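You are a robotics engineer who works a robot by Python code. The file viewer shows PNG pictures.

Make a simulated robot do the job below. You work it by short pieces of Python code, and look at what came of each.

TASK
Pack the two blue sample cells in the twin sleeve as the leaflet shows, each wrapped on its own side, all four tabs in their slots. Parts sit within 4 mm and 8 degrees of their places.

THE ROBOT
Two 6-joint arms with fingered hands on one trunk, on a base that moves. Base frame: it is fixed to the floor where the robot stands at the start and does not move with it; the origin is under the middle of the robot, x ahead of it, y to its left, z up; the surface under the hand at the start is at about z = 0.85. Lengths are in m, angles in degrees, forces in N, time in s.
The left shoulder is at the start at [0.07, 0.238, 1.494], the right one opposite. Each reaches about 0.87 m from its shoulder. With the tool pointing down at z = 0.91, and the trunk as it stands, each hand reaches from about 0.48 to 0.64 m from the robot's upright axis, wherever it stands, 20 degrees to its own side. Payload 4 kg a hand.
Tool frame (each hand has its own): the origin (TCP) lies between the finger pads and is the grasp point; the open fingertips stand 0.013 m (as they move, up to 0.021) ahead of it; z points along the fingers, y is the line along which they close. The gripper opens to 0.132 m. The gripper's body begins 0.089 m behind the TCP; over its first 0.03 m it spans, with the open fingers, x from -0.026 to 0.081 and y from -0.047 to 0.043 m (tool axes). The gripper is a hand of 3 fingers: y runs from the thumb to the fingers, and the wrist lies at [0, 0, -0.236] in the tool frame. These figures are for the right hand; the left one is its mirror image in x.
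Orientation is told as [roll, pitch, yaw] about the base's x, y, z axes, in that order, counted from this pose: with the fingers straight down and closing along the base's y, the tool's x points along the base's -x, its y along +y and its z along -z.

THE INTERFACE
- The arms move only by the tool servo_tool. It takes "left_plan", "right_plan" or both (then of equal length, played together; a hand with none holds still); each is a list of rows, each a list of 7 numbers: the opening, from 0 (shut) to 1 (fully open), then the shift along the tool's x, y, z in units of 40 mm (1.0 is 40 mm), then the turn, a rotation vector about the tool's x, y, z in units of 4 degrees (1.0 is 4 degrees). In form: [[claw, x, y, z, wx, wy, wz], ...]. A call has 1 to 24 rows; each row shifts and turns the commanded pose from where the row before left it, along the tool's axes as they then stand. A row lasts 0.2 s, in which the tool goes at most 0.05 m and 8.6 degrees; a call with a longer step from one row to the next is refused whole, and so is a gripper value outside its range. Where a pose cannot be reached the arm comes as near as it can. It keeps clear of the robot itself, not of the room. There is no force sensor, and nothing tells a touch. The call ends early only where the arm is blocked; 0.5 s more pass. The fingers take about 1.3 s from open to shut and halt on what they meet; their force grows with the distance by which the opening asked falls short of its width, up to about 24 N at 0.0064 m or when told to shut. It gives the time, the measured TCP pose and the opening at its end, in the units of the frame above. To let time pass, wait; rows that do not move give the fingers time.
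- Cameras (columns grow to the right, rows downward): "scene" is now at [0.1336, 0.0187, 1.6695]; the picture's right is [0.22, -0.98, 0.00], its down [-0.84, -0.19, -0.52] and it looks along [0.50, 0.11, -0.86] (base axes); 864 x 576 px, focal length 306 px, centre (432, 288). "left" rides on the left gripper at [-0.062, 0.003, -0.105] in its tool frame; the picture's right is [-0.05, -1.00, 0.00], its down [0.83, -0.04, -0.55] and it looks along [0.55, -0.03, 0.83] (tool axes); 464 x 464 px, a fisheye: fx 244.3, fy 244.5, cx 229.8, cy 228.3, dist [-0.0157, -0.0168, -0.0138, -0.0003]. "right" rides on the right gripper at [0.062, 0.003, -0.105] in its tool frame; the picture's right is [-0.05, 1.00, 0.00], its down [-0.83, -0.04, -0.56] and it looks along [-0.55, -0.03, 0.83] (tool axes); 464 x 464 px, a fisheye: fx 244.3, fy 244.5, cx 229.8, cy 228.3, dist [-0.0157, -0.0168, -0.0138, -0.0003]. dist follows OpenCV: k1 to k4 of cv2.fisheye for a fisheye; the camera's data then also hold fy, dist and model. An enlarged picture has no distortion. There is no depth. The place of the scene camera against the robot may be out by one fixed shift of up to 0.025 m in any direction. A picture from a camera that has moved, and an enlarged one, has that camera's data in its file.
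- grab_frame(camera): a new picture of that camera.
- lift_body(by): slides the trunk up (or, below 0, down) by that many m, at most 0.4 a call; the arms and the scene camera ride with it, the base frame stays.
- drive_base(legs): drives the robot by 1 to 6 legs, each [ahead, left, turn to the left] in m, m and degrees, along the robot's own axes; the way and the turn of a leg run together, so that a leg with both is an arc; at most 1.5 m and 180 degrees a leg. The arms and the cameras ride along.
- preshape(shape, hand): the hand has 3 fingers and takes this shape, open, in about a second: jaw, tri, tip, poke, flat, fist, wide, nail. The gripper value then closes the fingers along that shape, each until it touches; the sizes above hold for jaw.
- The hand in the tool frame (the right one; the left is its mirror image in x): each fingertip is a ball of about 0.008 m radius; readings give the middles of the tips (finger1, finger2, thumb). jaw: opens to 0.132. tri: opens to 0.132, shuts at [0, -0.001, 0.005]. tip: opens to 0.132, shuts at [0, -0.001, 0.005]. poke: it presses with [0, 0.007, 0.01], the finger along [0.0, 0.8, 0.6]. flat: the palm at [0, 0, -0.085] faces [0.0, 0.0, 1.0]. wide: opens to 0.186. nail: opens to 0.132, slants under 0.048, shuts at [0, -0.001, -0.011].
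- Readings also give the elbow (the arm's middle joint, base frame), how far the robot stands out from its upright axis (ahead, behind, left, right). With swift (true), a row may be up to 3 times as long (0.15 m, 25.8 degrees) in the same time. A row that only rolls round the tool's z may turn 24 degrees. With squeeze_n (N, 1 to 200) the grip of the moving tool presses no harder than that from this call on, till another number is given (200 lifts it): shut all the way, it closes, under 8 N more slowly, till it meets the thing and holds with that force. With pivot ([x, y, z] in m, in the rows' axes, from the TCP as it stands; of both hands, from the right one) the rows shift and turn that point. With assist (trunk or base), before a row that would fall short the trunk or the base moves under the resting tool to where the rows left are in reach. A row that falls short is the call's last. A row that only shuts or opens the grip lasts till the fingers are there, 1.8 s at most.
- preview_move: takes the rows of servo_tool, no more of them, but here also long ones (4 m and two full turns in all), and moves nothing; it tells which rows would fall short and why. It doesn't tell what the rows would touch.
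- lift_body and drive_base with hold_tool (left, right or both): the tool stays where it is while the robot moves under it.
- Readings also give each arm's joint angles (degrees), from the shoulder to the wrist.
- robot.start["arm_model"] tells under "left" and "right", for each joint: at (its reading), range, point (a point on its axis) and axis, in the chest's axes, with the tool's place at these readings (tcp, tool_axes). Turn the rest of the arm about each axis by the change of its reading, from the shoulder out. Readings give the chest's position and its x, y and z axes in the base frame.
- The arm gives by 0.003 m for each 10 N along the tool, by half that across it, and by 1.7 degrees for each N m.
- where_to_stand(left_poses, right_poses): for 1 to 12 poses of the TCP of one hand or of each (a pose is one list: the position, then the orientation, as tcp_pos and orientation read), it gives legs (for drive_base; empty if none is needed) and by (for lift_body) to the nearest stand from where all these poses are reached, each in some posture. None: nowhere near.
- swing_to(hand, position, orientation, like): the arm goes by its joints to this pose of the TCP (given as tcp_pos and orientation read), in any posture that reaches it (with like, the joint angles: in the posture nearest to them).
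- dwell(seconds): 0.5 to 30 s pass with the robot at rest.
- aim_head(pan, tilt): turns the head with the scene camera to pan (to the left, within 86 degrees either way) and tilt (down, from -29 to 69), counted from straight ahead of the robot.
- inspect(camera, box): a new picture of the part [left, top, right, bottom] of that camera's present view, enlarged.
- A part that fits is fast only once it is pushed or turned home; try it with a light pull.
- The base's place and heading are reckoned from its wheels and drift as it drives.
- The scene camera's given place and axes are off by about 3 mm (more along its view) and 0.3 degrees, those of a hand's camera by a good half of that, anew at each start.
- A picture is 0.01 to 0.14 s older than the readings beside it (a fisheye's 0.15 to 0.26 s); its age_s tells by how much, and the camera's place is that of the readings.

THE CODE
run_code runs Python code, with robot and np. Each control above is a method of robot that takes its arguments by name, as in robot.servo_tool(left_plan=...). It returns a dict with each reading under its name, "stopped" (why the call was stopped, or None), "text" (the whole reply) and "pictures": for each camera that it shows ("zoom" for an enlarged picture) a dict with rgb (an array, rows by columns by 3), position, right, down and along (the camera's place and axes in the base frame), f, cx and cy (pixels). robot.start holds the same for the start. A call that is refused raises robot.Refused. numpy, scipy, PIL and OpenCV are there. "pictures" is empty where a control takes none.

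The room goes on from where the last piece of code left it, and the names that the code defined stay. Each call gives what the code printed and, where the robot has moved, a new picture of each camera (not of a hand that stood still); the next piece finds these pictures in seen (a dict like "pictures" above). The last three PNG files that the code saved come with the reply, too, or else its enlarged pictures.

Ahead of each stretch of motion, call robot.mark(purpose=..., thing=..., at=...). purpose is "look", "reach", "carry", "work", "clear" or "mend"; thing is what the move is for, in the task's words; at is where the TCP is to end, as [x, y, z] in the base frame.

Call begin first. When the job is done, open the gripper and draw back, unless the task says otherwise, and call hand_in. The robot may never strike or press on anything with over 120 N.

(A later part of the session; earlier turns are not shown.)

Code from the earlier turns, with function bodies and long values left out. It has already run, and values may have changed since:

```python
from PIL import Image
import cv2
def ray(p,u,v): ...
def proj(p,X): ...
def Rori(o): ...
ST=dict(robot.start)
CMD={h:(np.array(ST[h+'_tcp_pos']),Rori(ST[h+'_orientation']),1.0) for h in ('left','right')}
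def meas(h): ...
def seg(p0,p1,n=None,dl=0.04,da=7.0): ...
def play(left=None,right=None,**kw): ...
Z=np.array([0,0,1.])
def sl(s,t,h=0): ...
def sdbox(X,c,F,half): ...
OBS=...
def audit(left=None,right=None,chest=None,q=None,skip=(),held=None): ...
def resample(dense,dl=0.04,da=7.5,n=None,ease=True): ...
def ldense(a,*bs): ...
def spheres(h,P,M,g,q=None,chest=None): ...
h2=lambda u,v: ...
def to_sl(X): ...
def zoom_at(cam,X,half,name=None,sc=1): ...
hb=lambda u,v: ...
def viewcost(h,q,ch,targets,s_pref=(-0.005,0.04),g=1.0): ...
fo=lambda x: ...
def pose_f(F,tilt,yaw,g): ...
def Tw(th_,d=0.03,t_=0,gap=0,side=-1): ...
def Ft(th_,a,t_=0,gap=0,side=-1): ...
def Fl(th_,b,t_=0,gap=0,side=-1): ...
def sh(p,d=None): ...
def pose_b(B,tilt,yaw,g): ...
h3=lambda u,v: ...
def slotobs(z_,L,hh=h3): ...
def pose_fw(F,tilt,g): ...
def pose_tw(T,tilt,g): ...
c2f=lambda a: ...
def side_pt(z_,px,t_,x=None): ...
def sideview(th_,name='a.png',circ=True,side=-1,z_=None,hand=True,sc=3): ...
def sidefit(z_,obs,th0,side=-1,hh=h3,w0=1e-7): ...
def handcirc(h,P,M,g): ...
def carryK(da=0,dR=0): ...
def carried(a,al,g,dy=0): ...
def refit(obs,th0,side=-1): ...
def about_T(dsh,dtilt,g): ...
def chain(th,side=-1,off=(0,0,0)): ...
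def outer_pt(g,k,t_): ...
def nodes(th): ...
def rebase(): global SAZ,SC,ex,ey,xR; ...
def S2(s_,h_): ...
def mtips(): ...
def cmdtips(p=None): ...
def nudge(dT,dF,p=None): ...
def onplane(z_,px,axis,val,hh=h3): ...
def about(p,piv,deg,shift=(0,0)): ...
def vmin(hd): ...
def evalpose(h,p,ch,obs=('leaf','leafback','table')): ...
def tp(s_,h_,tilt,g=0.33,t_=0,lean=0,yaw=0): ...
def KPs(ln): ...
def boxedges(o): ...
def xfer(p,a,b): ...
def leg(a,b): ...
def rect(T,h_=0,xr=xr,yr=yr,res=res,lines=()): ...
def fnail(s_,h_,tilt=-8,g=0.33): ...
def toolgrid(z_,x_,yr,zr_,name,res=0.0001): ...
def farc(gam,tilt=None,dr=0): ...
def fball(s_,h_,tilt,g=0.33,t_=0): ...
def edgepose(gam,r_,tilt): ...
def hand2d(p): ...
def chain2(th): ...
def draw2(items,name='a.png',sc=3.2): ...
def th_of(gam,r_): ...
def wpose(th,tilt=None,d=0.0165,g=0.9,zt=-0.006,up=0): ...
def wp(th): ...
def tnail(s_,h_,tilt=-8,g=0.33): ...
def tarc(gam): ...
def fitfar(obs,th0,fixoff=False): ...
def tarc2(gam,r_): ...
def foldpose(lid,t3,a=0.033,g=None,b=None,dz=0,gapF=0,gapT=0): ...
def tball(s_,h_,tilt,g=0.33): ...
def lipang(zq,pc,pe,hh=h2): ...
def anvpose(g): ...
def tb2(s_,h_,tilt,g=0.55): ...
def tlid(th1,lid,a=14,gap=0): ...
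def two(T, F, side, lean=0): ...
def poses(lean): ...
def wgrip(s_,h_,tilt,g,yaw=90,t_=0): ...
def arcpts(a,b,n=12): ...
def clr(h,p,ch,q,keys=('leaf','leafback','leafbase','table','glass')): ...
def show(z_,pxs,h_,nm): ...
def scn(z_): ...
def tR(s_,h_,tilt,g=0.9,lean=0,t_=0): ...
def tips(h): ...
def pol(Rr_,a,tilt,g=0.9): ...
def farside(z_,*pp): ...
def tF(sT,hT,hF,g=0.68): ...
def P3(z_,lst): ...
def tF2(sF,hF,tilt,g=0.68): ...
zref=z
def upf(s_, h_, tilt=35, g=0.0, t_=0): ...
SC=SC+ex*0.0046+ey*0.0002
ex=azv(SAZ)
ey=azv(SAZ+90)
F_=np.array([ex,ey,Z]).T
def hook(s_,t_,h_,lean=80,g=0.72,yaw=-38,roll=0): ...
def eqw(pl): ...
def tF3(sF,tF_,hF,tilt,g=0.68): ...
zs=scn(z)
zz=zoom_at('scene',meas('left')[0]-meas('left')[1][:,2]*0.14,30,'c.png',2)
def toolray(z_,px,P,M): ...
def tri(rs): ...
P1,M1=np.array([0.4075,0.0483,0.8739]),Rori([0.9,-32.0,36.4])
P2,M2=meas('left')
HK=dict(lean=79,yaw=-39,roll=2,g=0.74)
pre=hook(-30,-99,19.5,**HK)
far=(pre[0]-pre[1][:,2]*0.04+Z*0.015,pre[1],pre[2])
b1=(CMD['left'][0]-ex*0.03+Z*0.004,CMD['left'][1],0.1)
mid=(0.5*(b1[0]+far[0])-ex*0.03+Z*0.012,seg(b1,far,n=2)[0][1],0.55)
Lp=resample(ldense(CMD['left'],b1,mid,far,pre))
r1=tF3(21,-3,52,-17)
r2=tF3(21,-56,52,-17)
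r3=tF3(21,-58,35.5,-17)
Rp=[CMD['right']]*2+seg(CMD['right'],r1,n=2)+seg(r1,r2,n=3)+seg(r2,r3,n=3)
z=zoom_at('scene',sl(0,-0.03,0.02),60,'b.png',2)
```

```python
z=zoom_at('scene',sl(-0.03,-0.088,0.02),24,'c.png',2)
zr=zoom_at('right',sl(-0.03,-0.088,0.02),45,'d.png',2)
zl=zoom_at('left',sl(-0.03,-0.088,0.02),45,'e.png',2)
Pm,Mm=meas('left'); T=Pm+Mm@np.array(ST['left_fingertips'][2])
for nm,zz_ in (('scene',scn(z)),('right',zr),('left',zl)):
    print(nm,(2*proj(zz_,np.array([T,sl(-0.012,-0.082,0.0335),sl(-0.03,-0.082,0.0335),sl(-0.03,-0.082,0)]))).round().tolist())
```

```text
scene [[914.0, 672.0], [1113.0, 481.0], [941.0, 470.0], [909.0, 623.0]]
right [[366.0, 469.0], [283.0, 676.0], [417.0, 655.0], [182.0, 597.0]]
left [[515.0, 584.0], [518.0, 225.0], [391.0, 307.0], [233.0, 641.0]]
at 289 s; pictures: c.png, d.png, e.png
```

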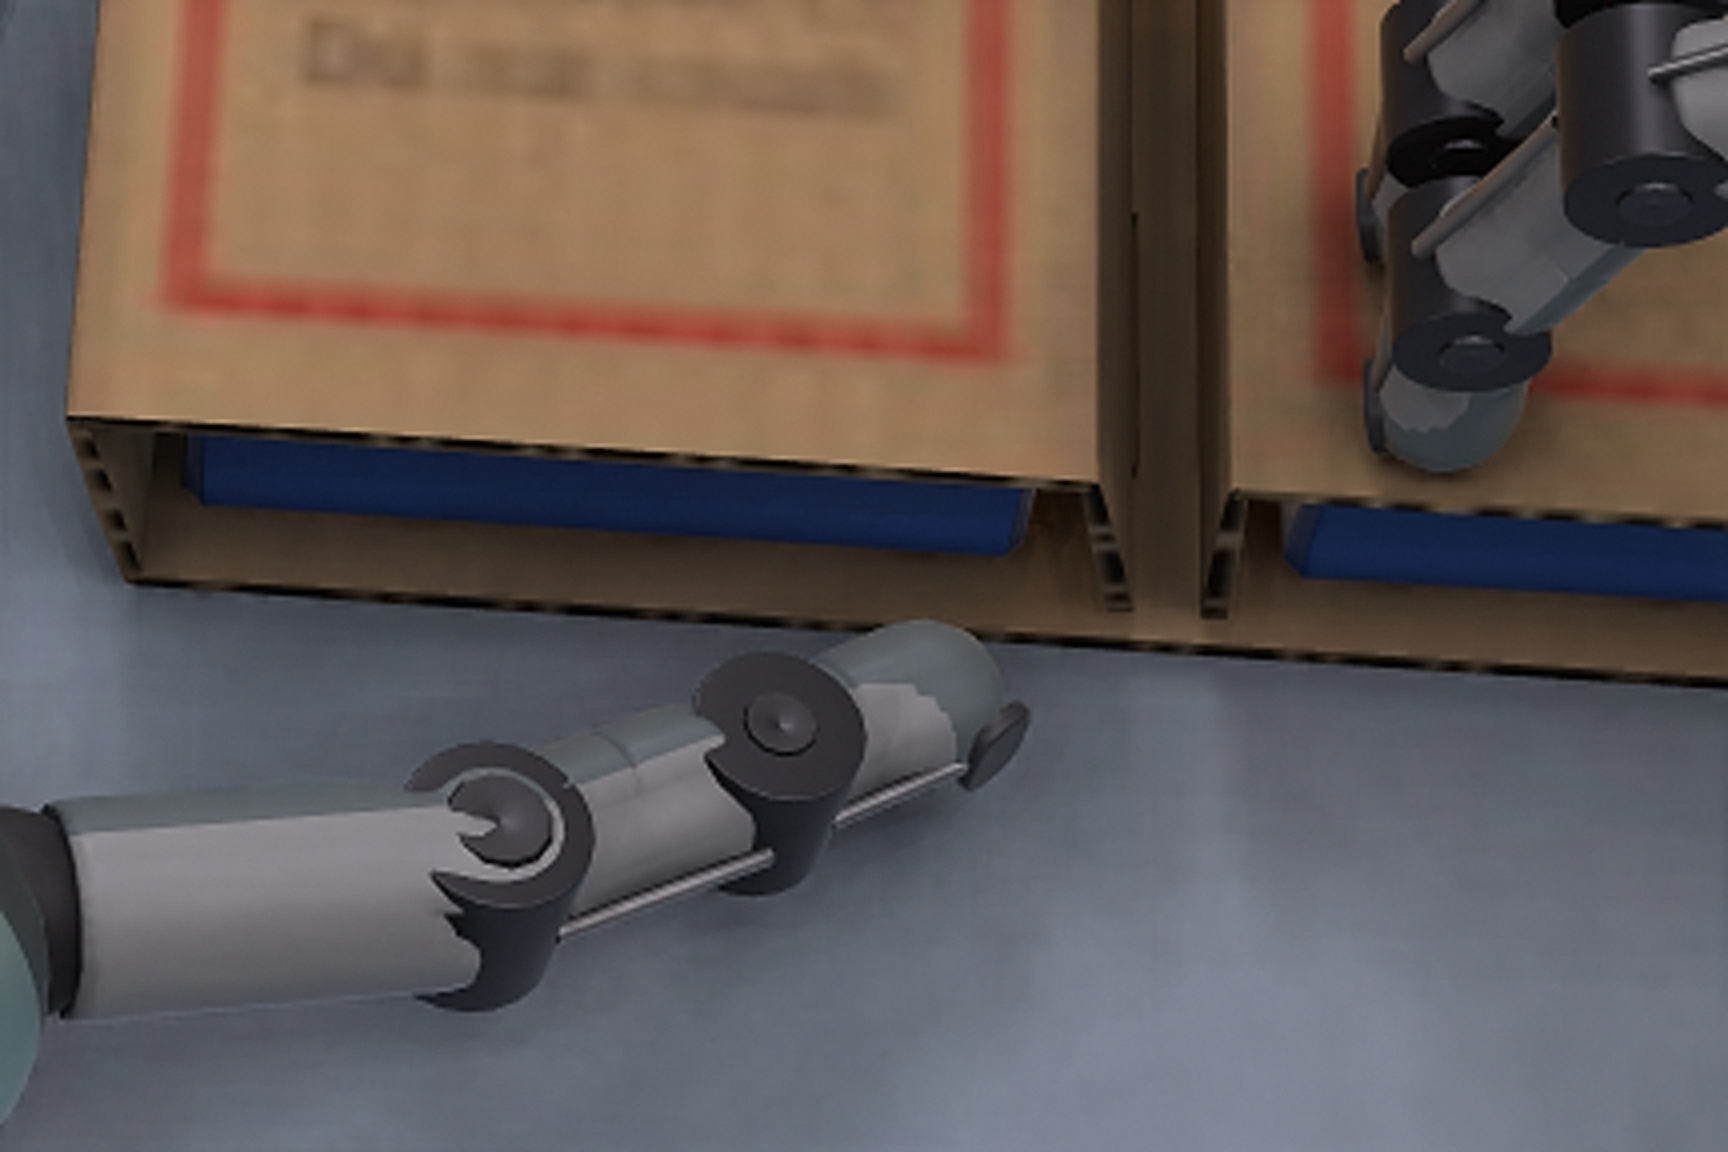

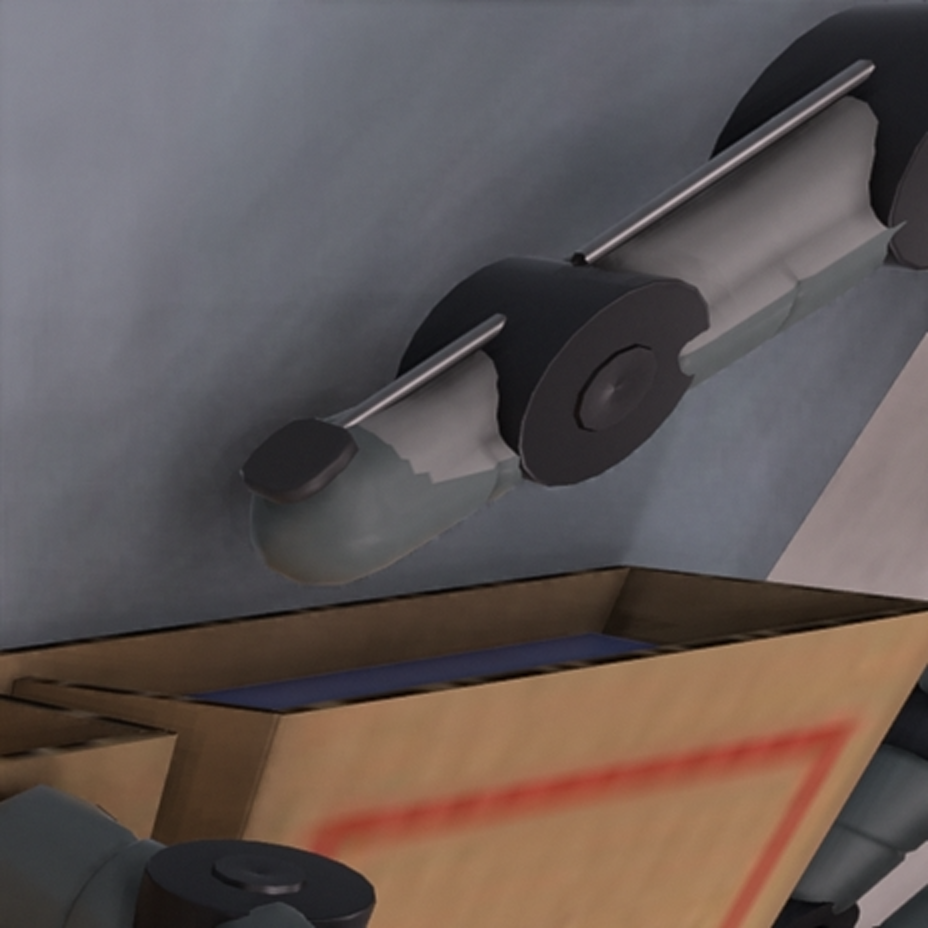

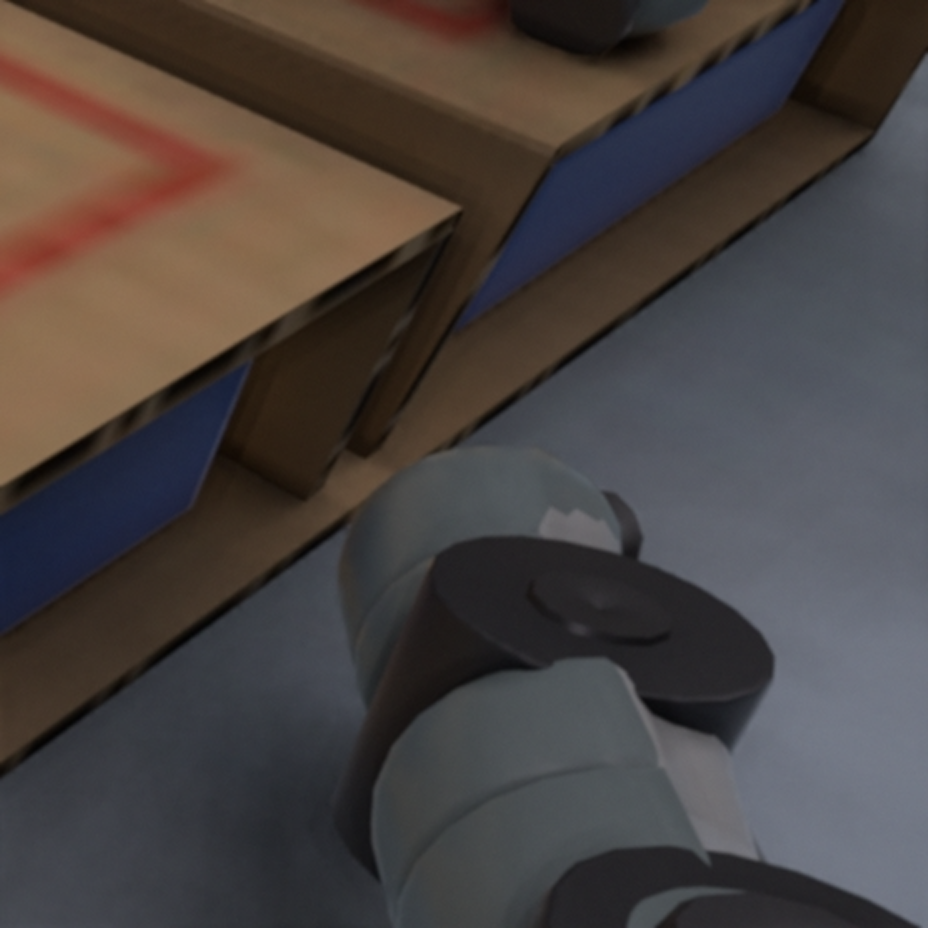

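```python
def wr(z_,px): return np.array(z_['position'])-SC,ray(z_,*h2(*px))
def tri3(lst):
    X,e=tri([wr(a,b) for a,b in lst]); return (X@F_).round(1),e
zs=scn(z)
print('apex',tri3([(zs,(1099,483)),(zr,(278,713)),(zl,(461,208))]))
print('farapex',tri3([(zs,(1236,490)),(zr,(177,734)),(zl,(556,157))]))
print('lipfoot',tri3([(zs,(1132,610)),(zl,(322,492))]))
print('thumb',tri3([(zs,(923,698)),(zr,(325,509)),(zl,(484,588))]))
print('knuckle top',tri3([(zs,(781,722)),(zr,(617,387)),(zl,(600,600))]))
print('cell foot',[onplane(zs,p,'h',0,h2) for p in ((900,549),(1005,555))],[onplane(zs,p,'h',0,h2) for p in ((700,616),(1100,641))])
```

```text
apex (array([-13.2, -79. ,  32.7]), [2.4, 1.1, 1.3])
farapex (array([  0.8, -79.2,  33. ]), [2.3, 1.6, 0.8])
lipfoot (array([ -5.7, -76.6,  -1. ]), [1.3, 1.3])
thumb (array([-29.8, -96.6,  16.1]), [2.7, 2.4, 0.6])
knuckle top (array([ -45.9, -107.4,   30.9]), [3.6, 1.9, 1.8])
cell foot [array([-31.2, -72.9,   0. ]), array([-19.8, -72.8,   0. ])] [array([-52.8, -82.8,   0. ]), array([ -9.5, -82.7,   0. ])]
at 289 s; pictures: none, as the robot has not moved
```

```python
P,M,g=CMD['left']; hk=(P+ex*0.003+ey*0.017+Z*0.002,M,g)
robot.mark(purpose='mend',thing='near tabs of the twin sleeve',at=[float(x) for x in hk[0]])
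play(left=seg(CMD['left'],hk,n=3)+[hk])
tips('left');tips('right')
z=zoom_at('scene',sl(-0.03,-0.088,0.02),24,'c.png',2)
zr=zoom_at('right',sl(-0.03,-0.088,0.02),45,'d.png',2)
zl=zoom_at('left',sl(-0.03,-0.088,0.02),45,'e.png',2)
```

```text
left at [ 0.3871 -0.0158  0.8746] err mm [-0.5  0.3 -2.1] deg [-0.5 -0.1 -0.1] grip 0.1334 t 290.4
left tips [[-143.9, 20.1, 35.6], [-145.8, 16.8, 12.6], [-25.6, -81.3, 19.3]] cmd-meas [ 0.2 -0.5  2.1]
right tips [[22.4, -70.6, 42.5], [22.2, -46.4, 42.4], [123.7, -57.0, 9.9]] cmd-meas [-0.9 -0.3 -5.9]
at 290 s; pictures: scene, left, c.png, d.png, e.png
```

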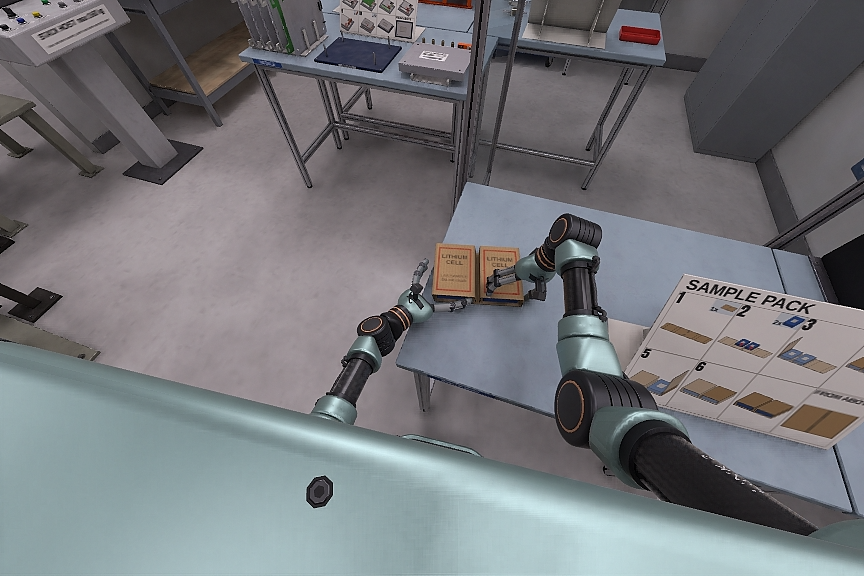

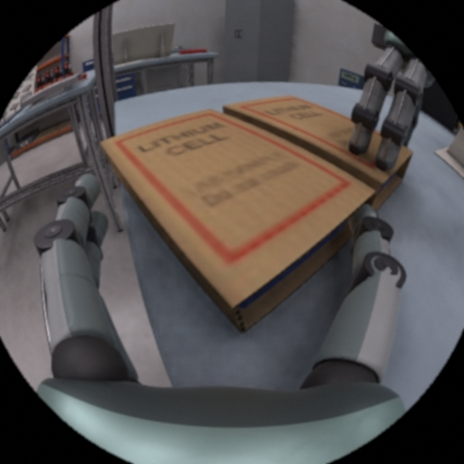

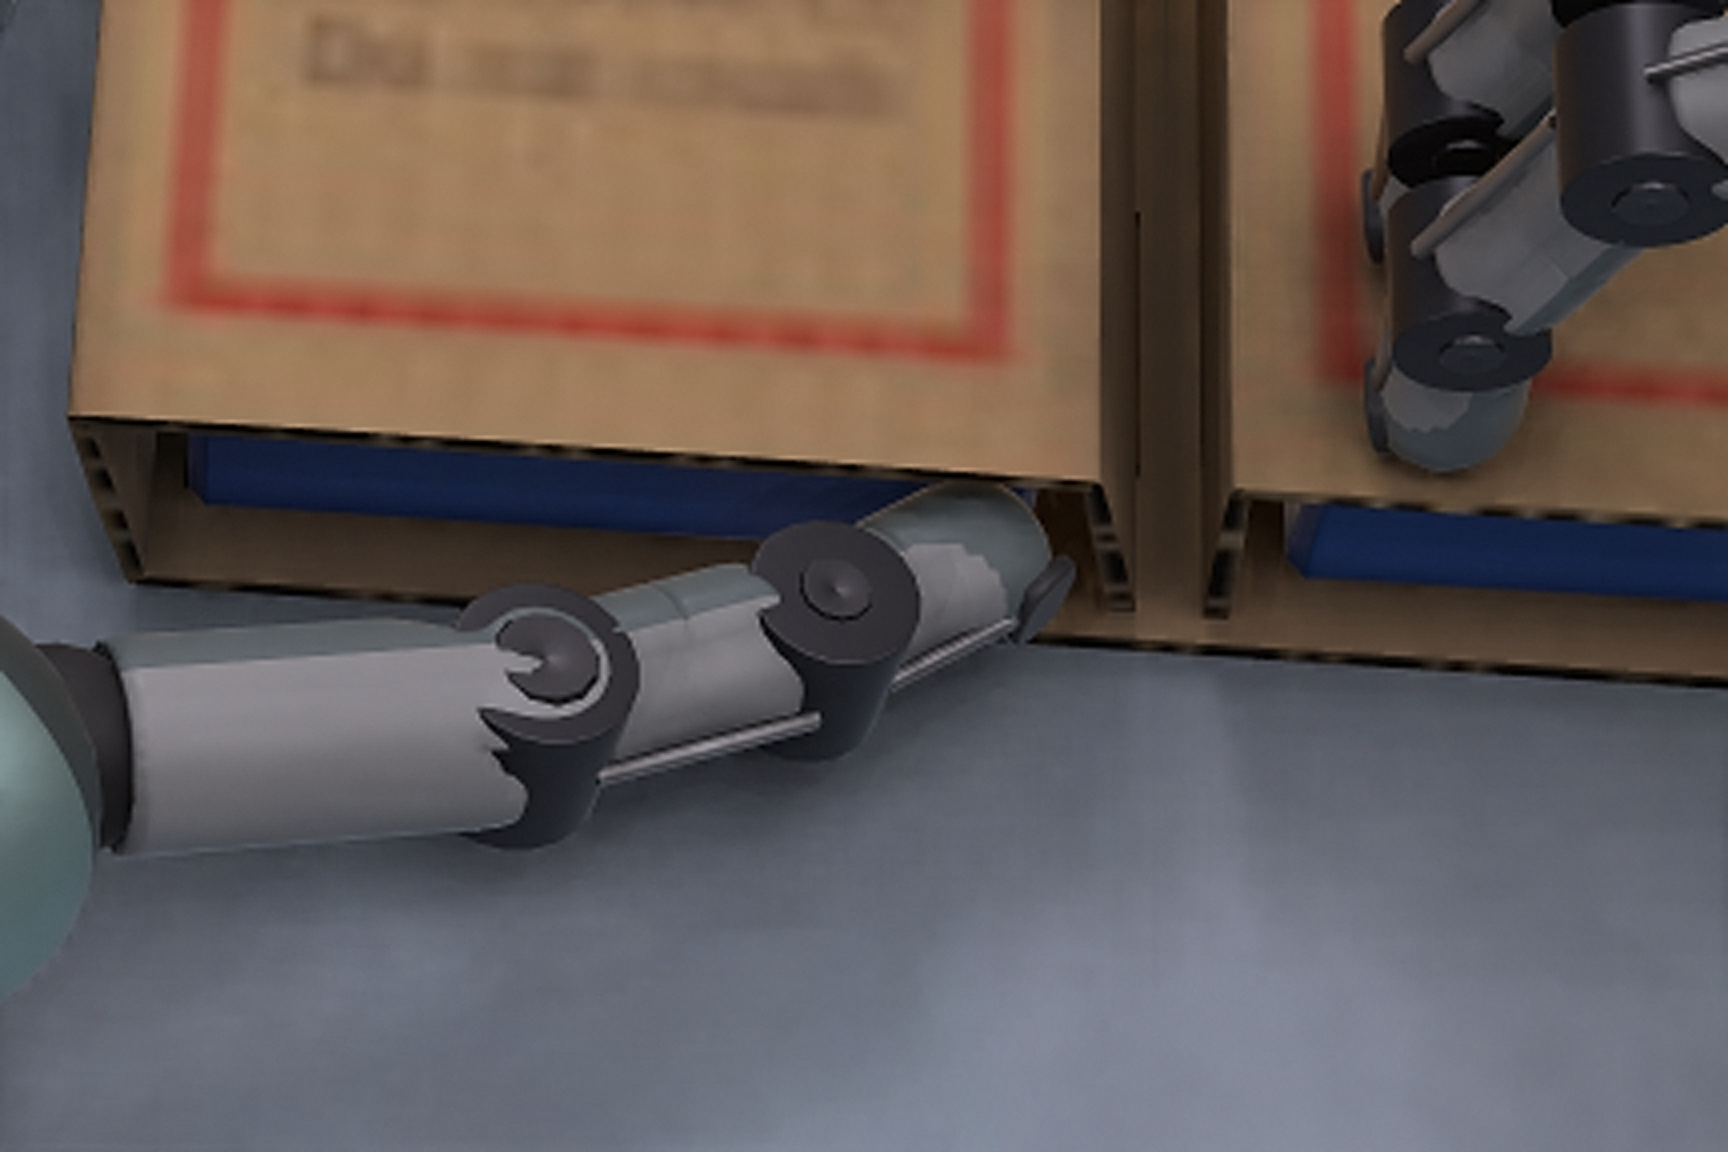

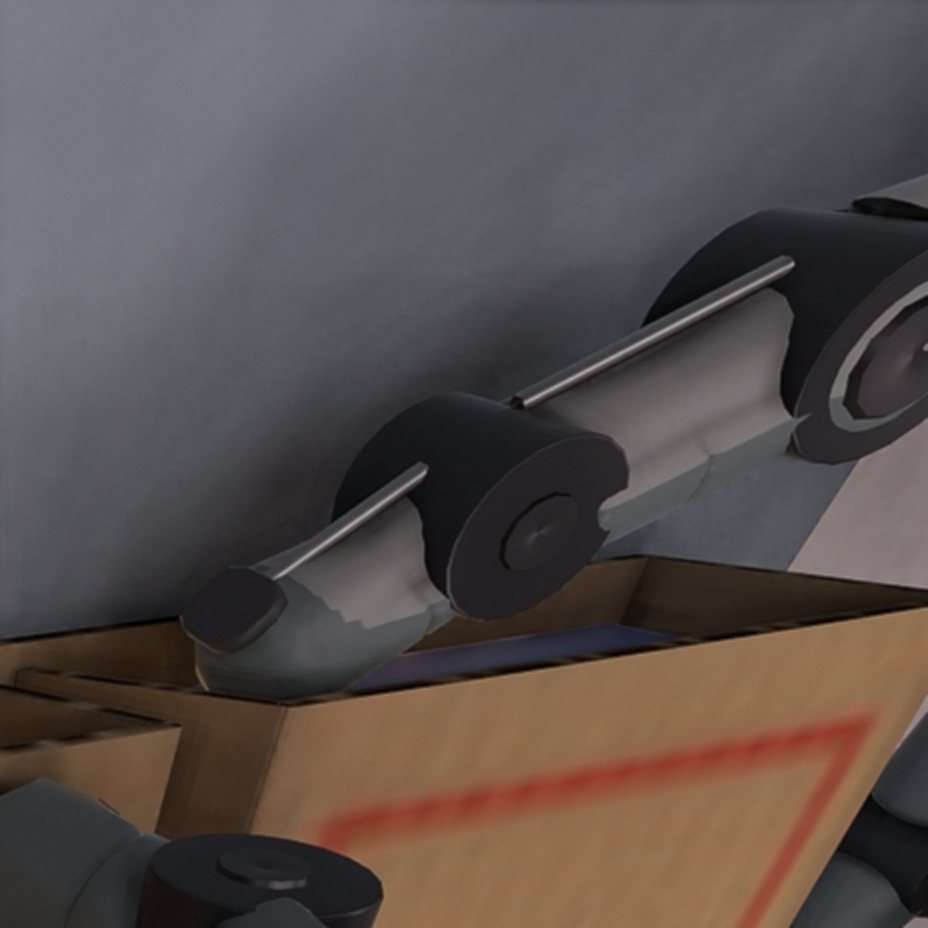

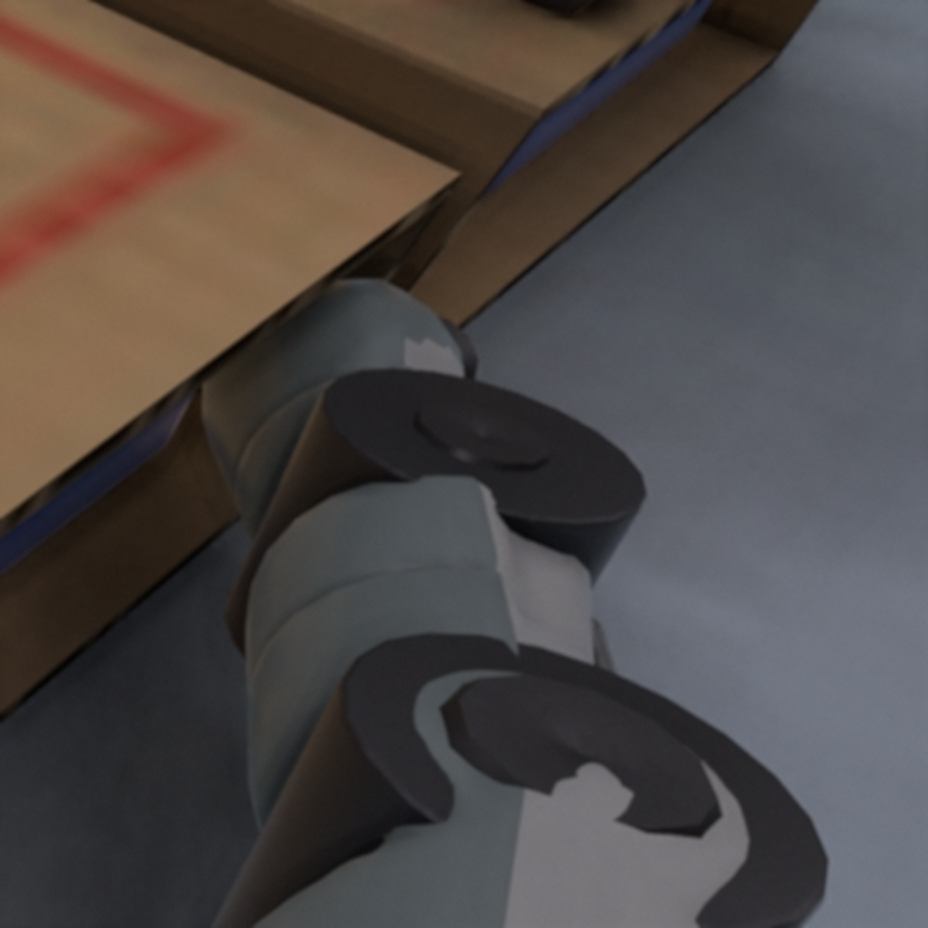

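```python
P,M,g=CMD['left']; hk2=(P+ey*0.0008+Z*0.011,M,g)
robot.mark(purpose='mend',thing='near tabs of the twin sleeve',at=[float(x) for x in hk2[0]])
play(left=seg(CMD['left'],hk2,n=5)+[hk2])
tips('left');tips('right')
z=zoom_at('scene',sl(-0.03,-0.088,0.02),24,'c.png',2)
zr=zoom_at('right',sl(-0.03,-0.088,0.02),45,'d.png',2)
zl=zoom_at('left',sl(-0.03,-0.088,0.02),45,'e.png',2)
```

```text
left at [ 0.3846 -0.0142  0.8877] err mm [-2.5  1.2 -0. ] deg [-0.5 -0.1 -0.1] grip 0.1354 t 291.8
left tips [[-144.9, 22.9, 48.6], [-146.8, 19.6, 25.7], [-26.7, -77.3, 32.4]] cmd-meas [ 1.2 -2.5  0. ]
right tips [[22.3, -70.8, 42.7], [22.0, -46.6, 42.8], [123.6, -56.8, 10.0]] cmd-meas [-0.8 -0.3 -6.1]
at 292 s; pictures: scene, left, c.png, d.png, e.png
```

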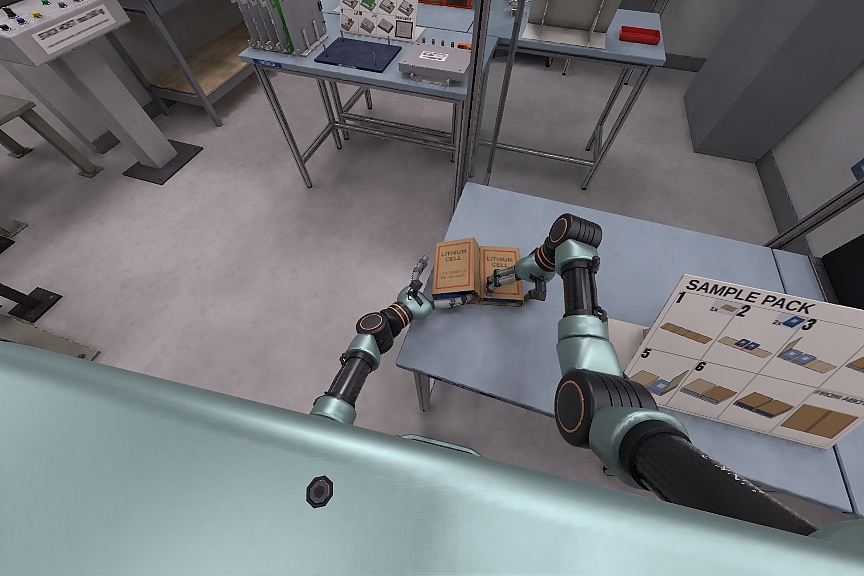

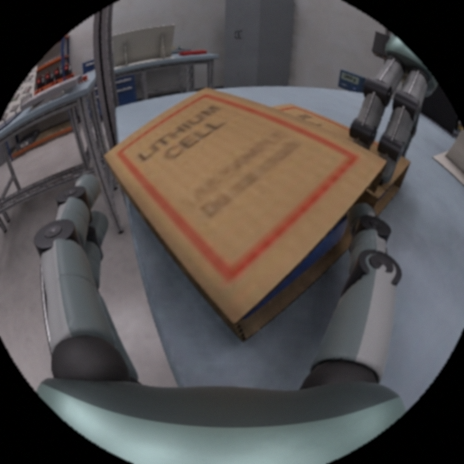

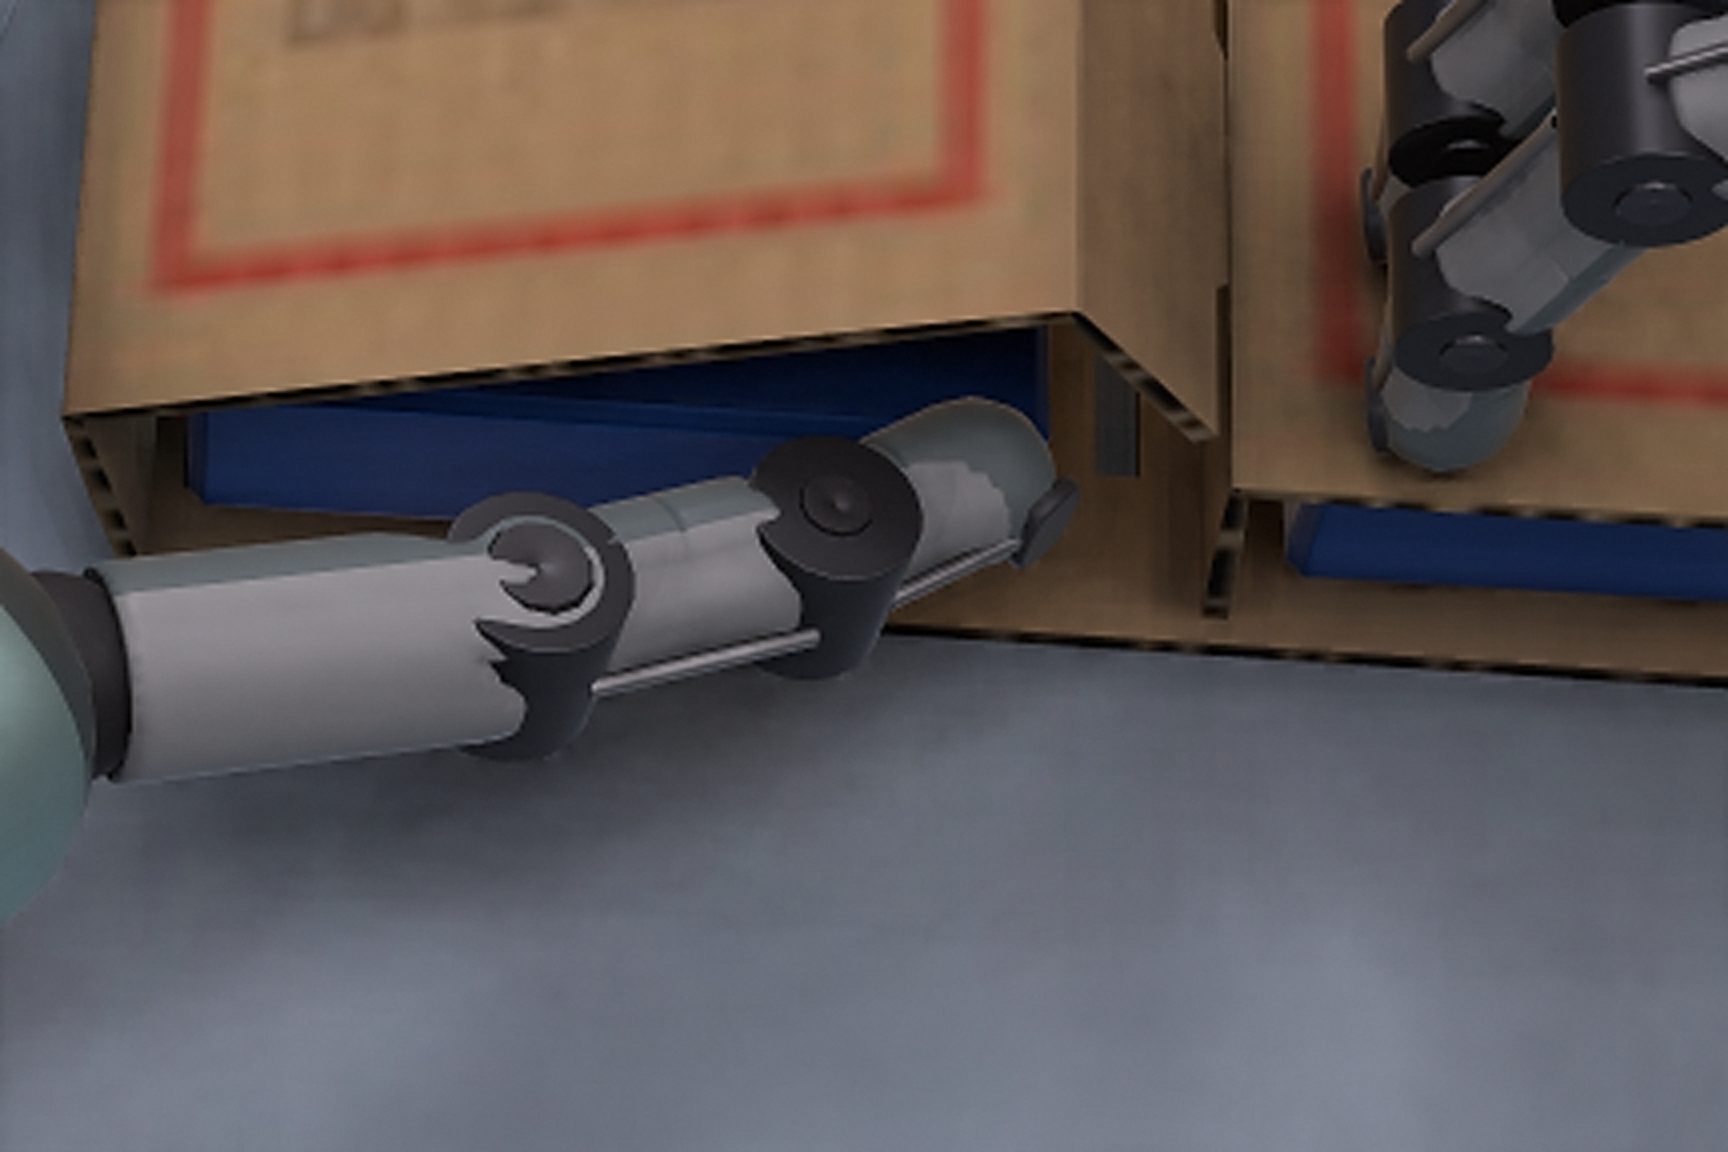

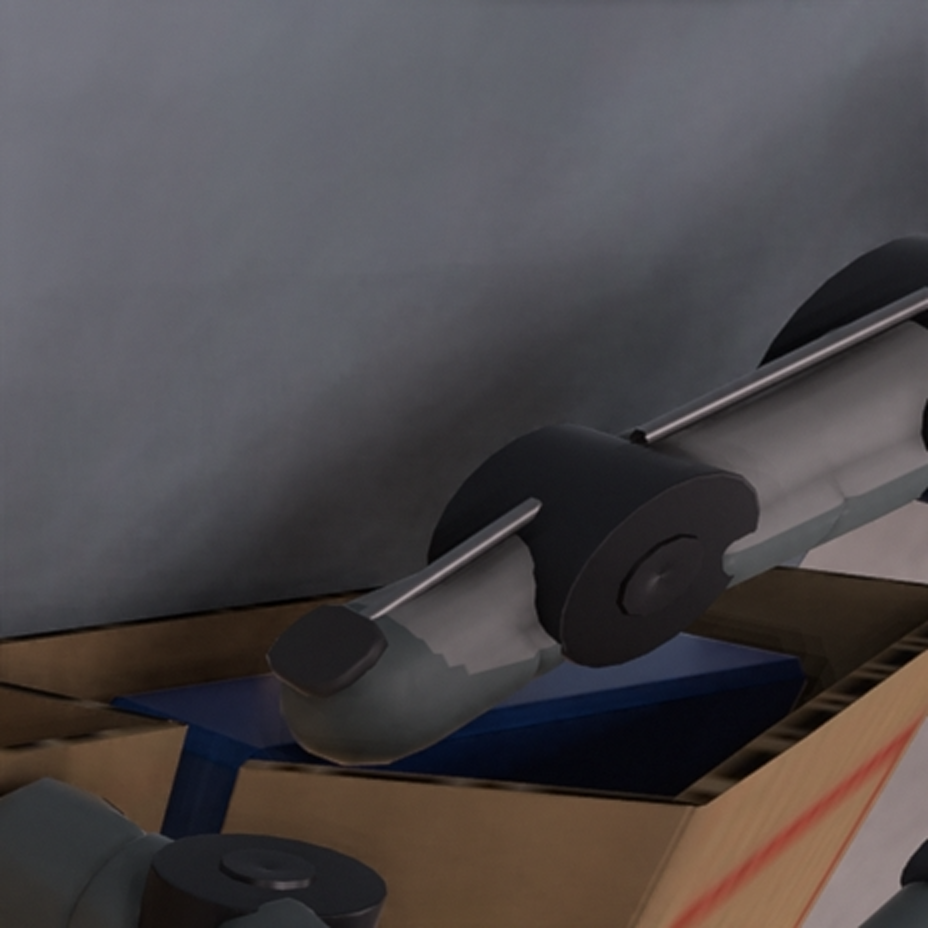

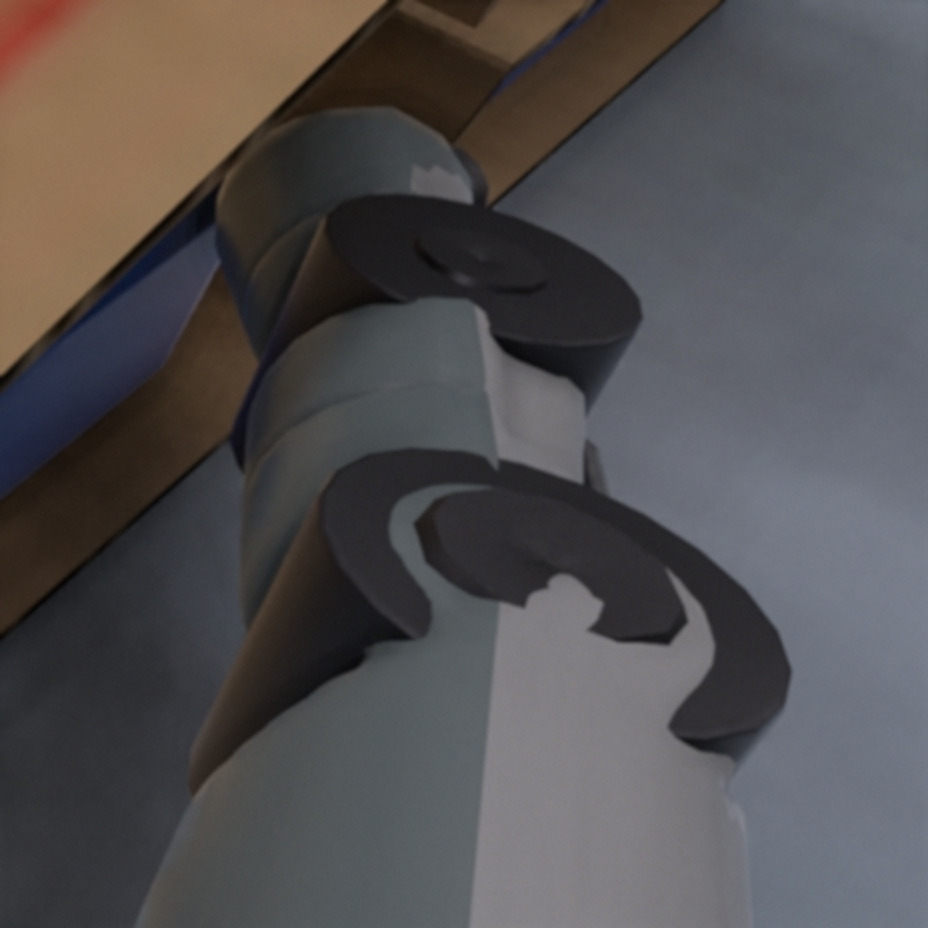

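```python
zs=scn(z)
# reference: base edge and far apex for the t plane
for tt in (-0.082,):
    print('far apex, far lip foot outer/inner',P3(z,[((1236,490),tt),((1201,615),tt),((1226,617),tt)]))
    print('wall top, apex, lip out, lip in',P3(z,[((64,415),tt),((1075,311),tt),((1215,435),tt),((1194,441),tt)]))
print('tab corner',P3(z,[((1229,287),-0.062),((1216,287),-0.062)]))
print('slot',show(zs,[(1096,474),(1139,476)],0,'slot'))
zb=zoom_at('scene',sl(0,-0.03,0.02),60,'b.png',2)
zr=zoom_at('right',sl(-0.005,-0.075,0.04),50,'d.png',2)
zl=zoom_at('left',sl(-0.04,-0.08,0.04),90,'e.png',2)
```

```text
far apex, far lip foot outer/inner [[0.7, 33.3], [0.7, 5.9], [3.3, 5.8]]
wall top, apex, lip out, lip in [[-122.1, 33.6], [-20.0, 67.3], [-3.0, 44.4], [-4.9, 42.9]]
tab corner [[-0.9, 41.1], [-2.2, 40.9]]
slot [[-9.9, -61.9], [-5.2, -61.8]] mean [ -7.6 -61.8]
slot [[ -9.9 -61.9   0. ]
 [ -5.2 -61.8   0. ]]
at 292 s; pictures: b.png, d.png, e.png
```

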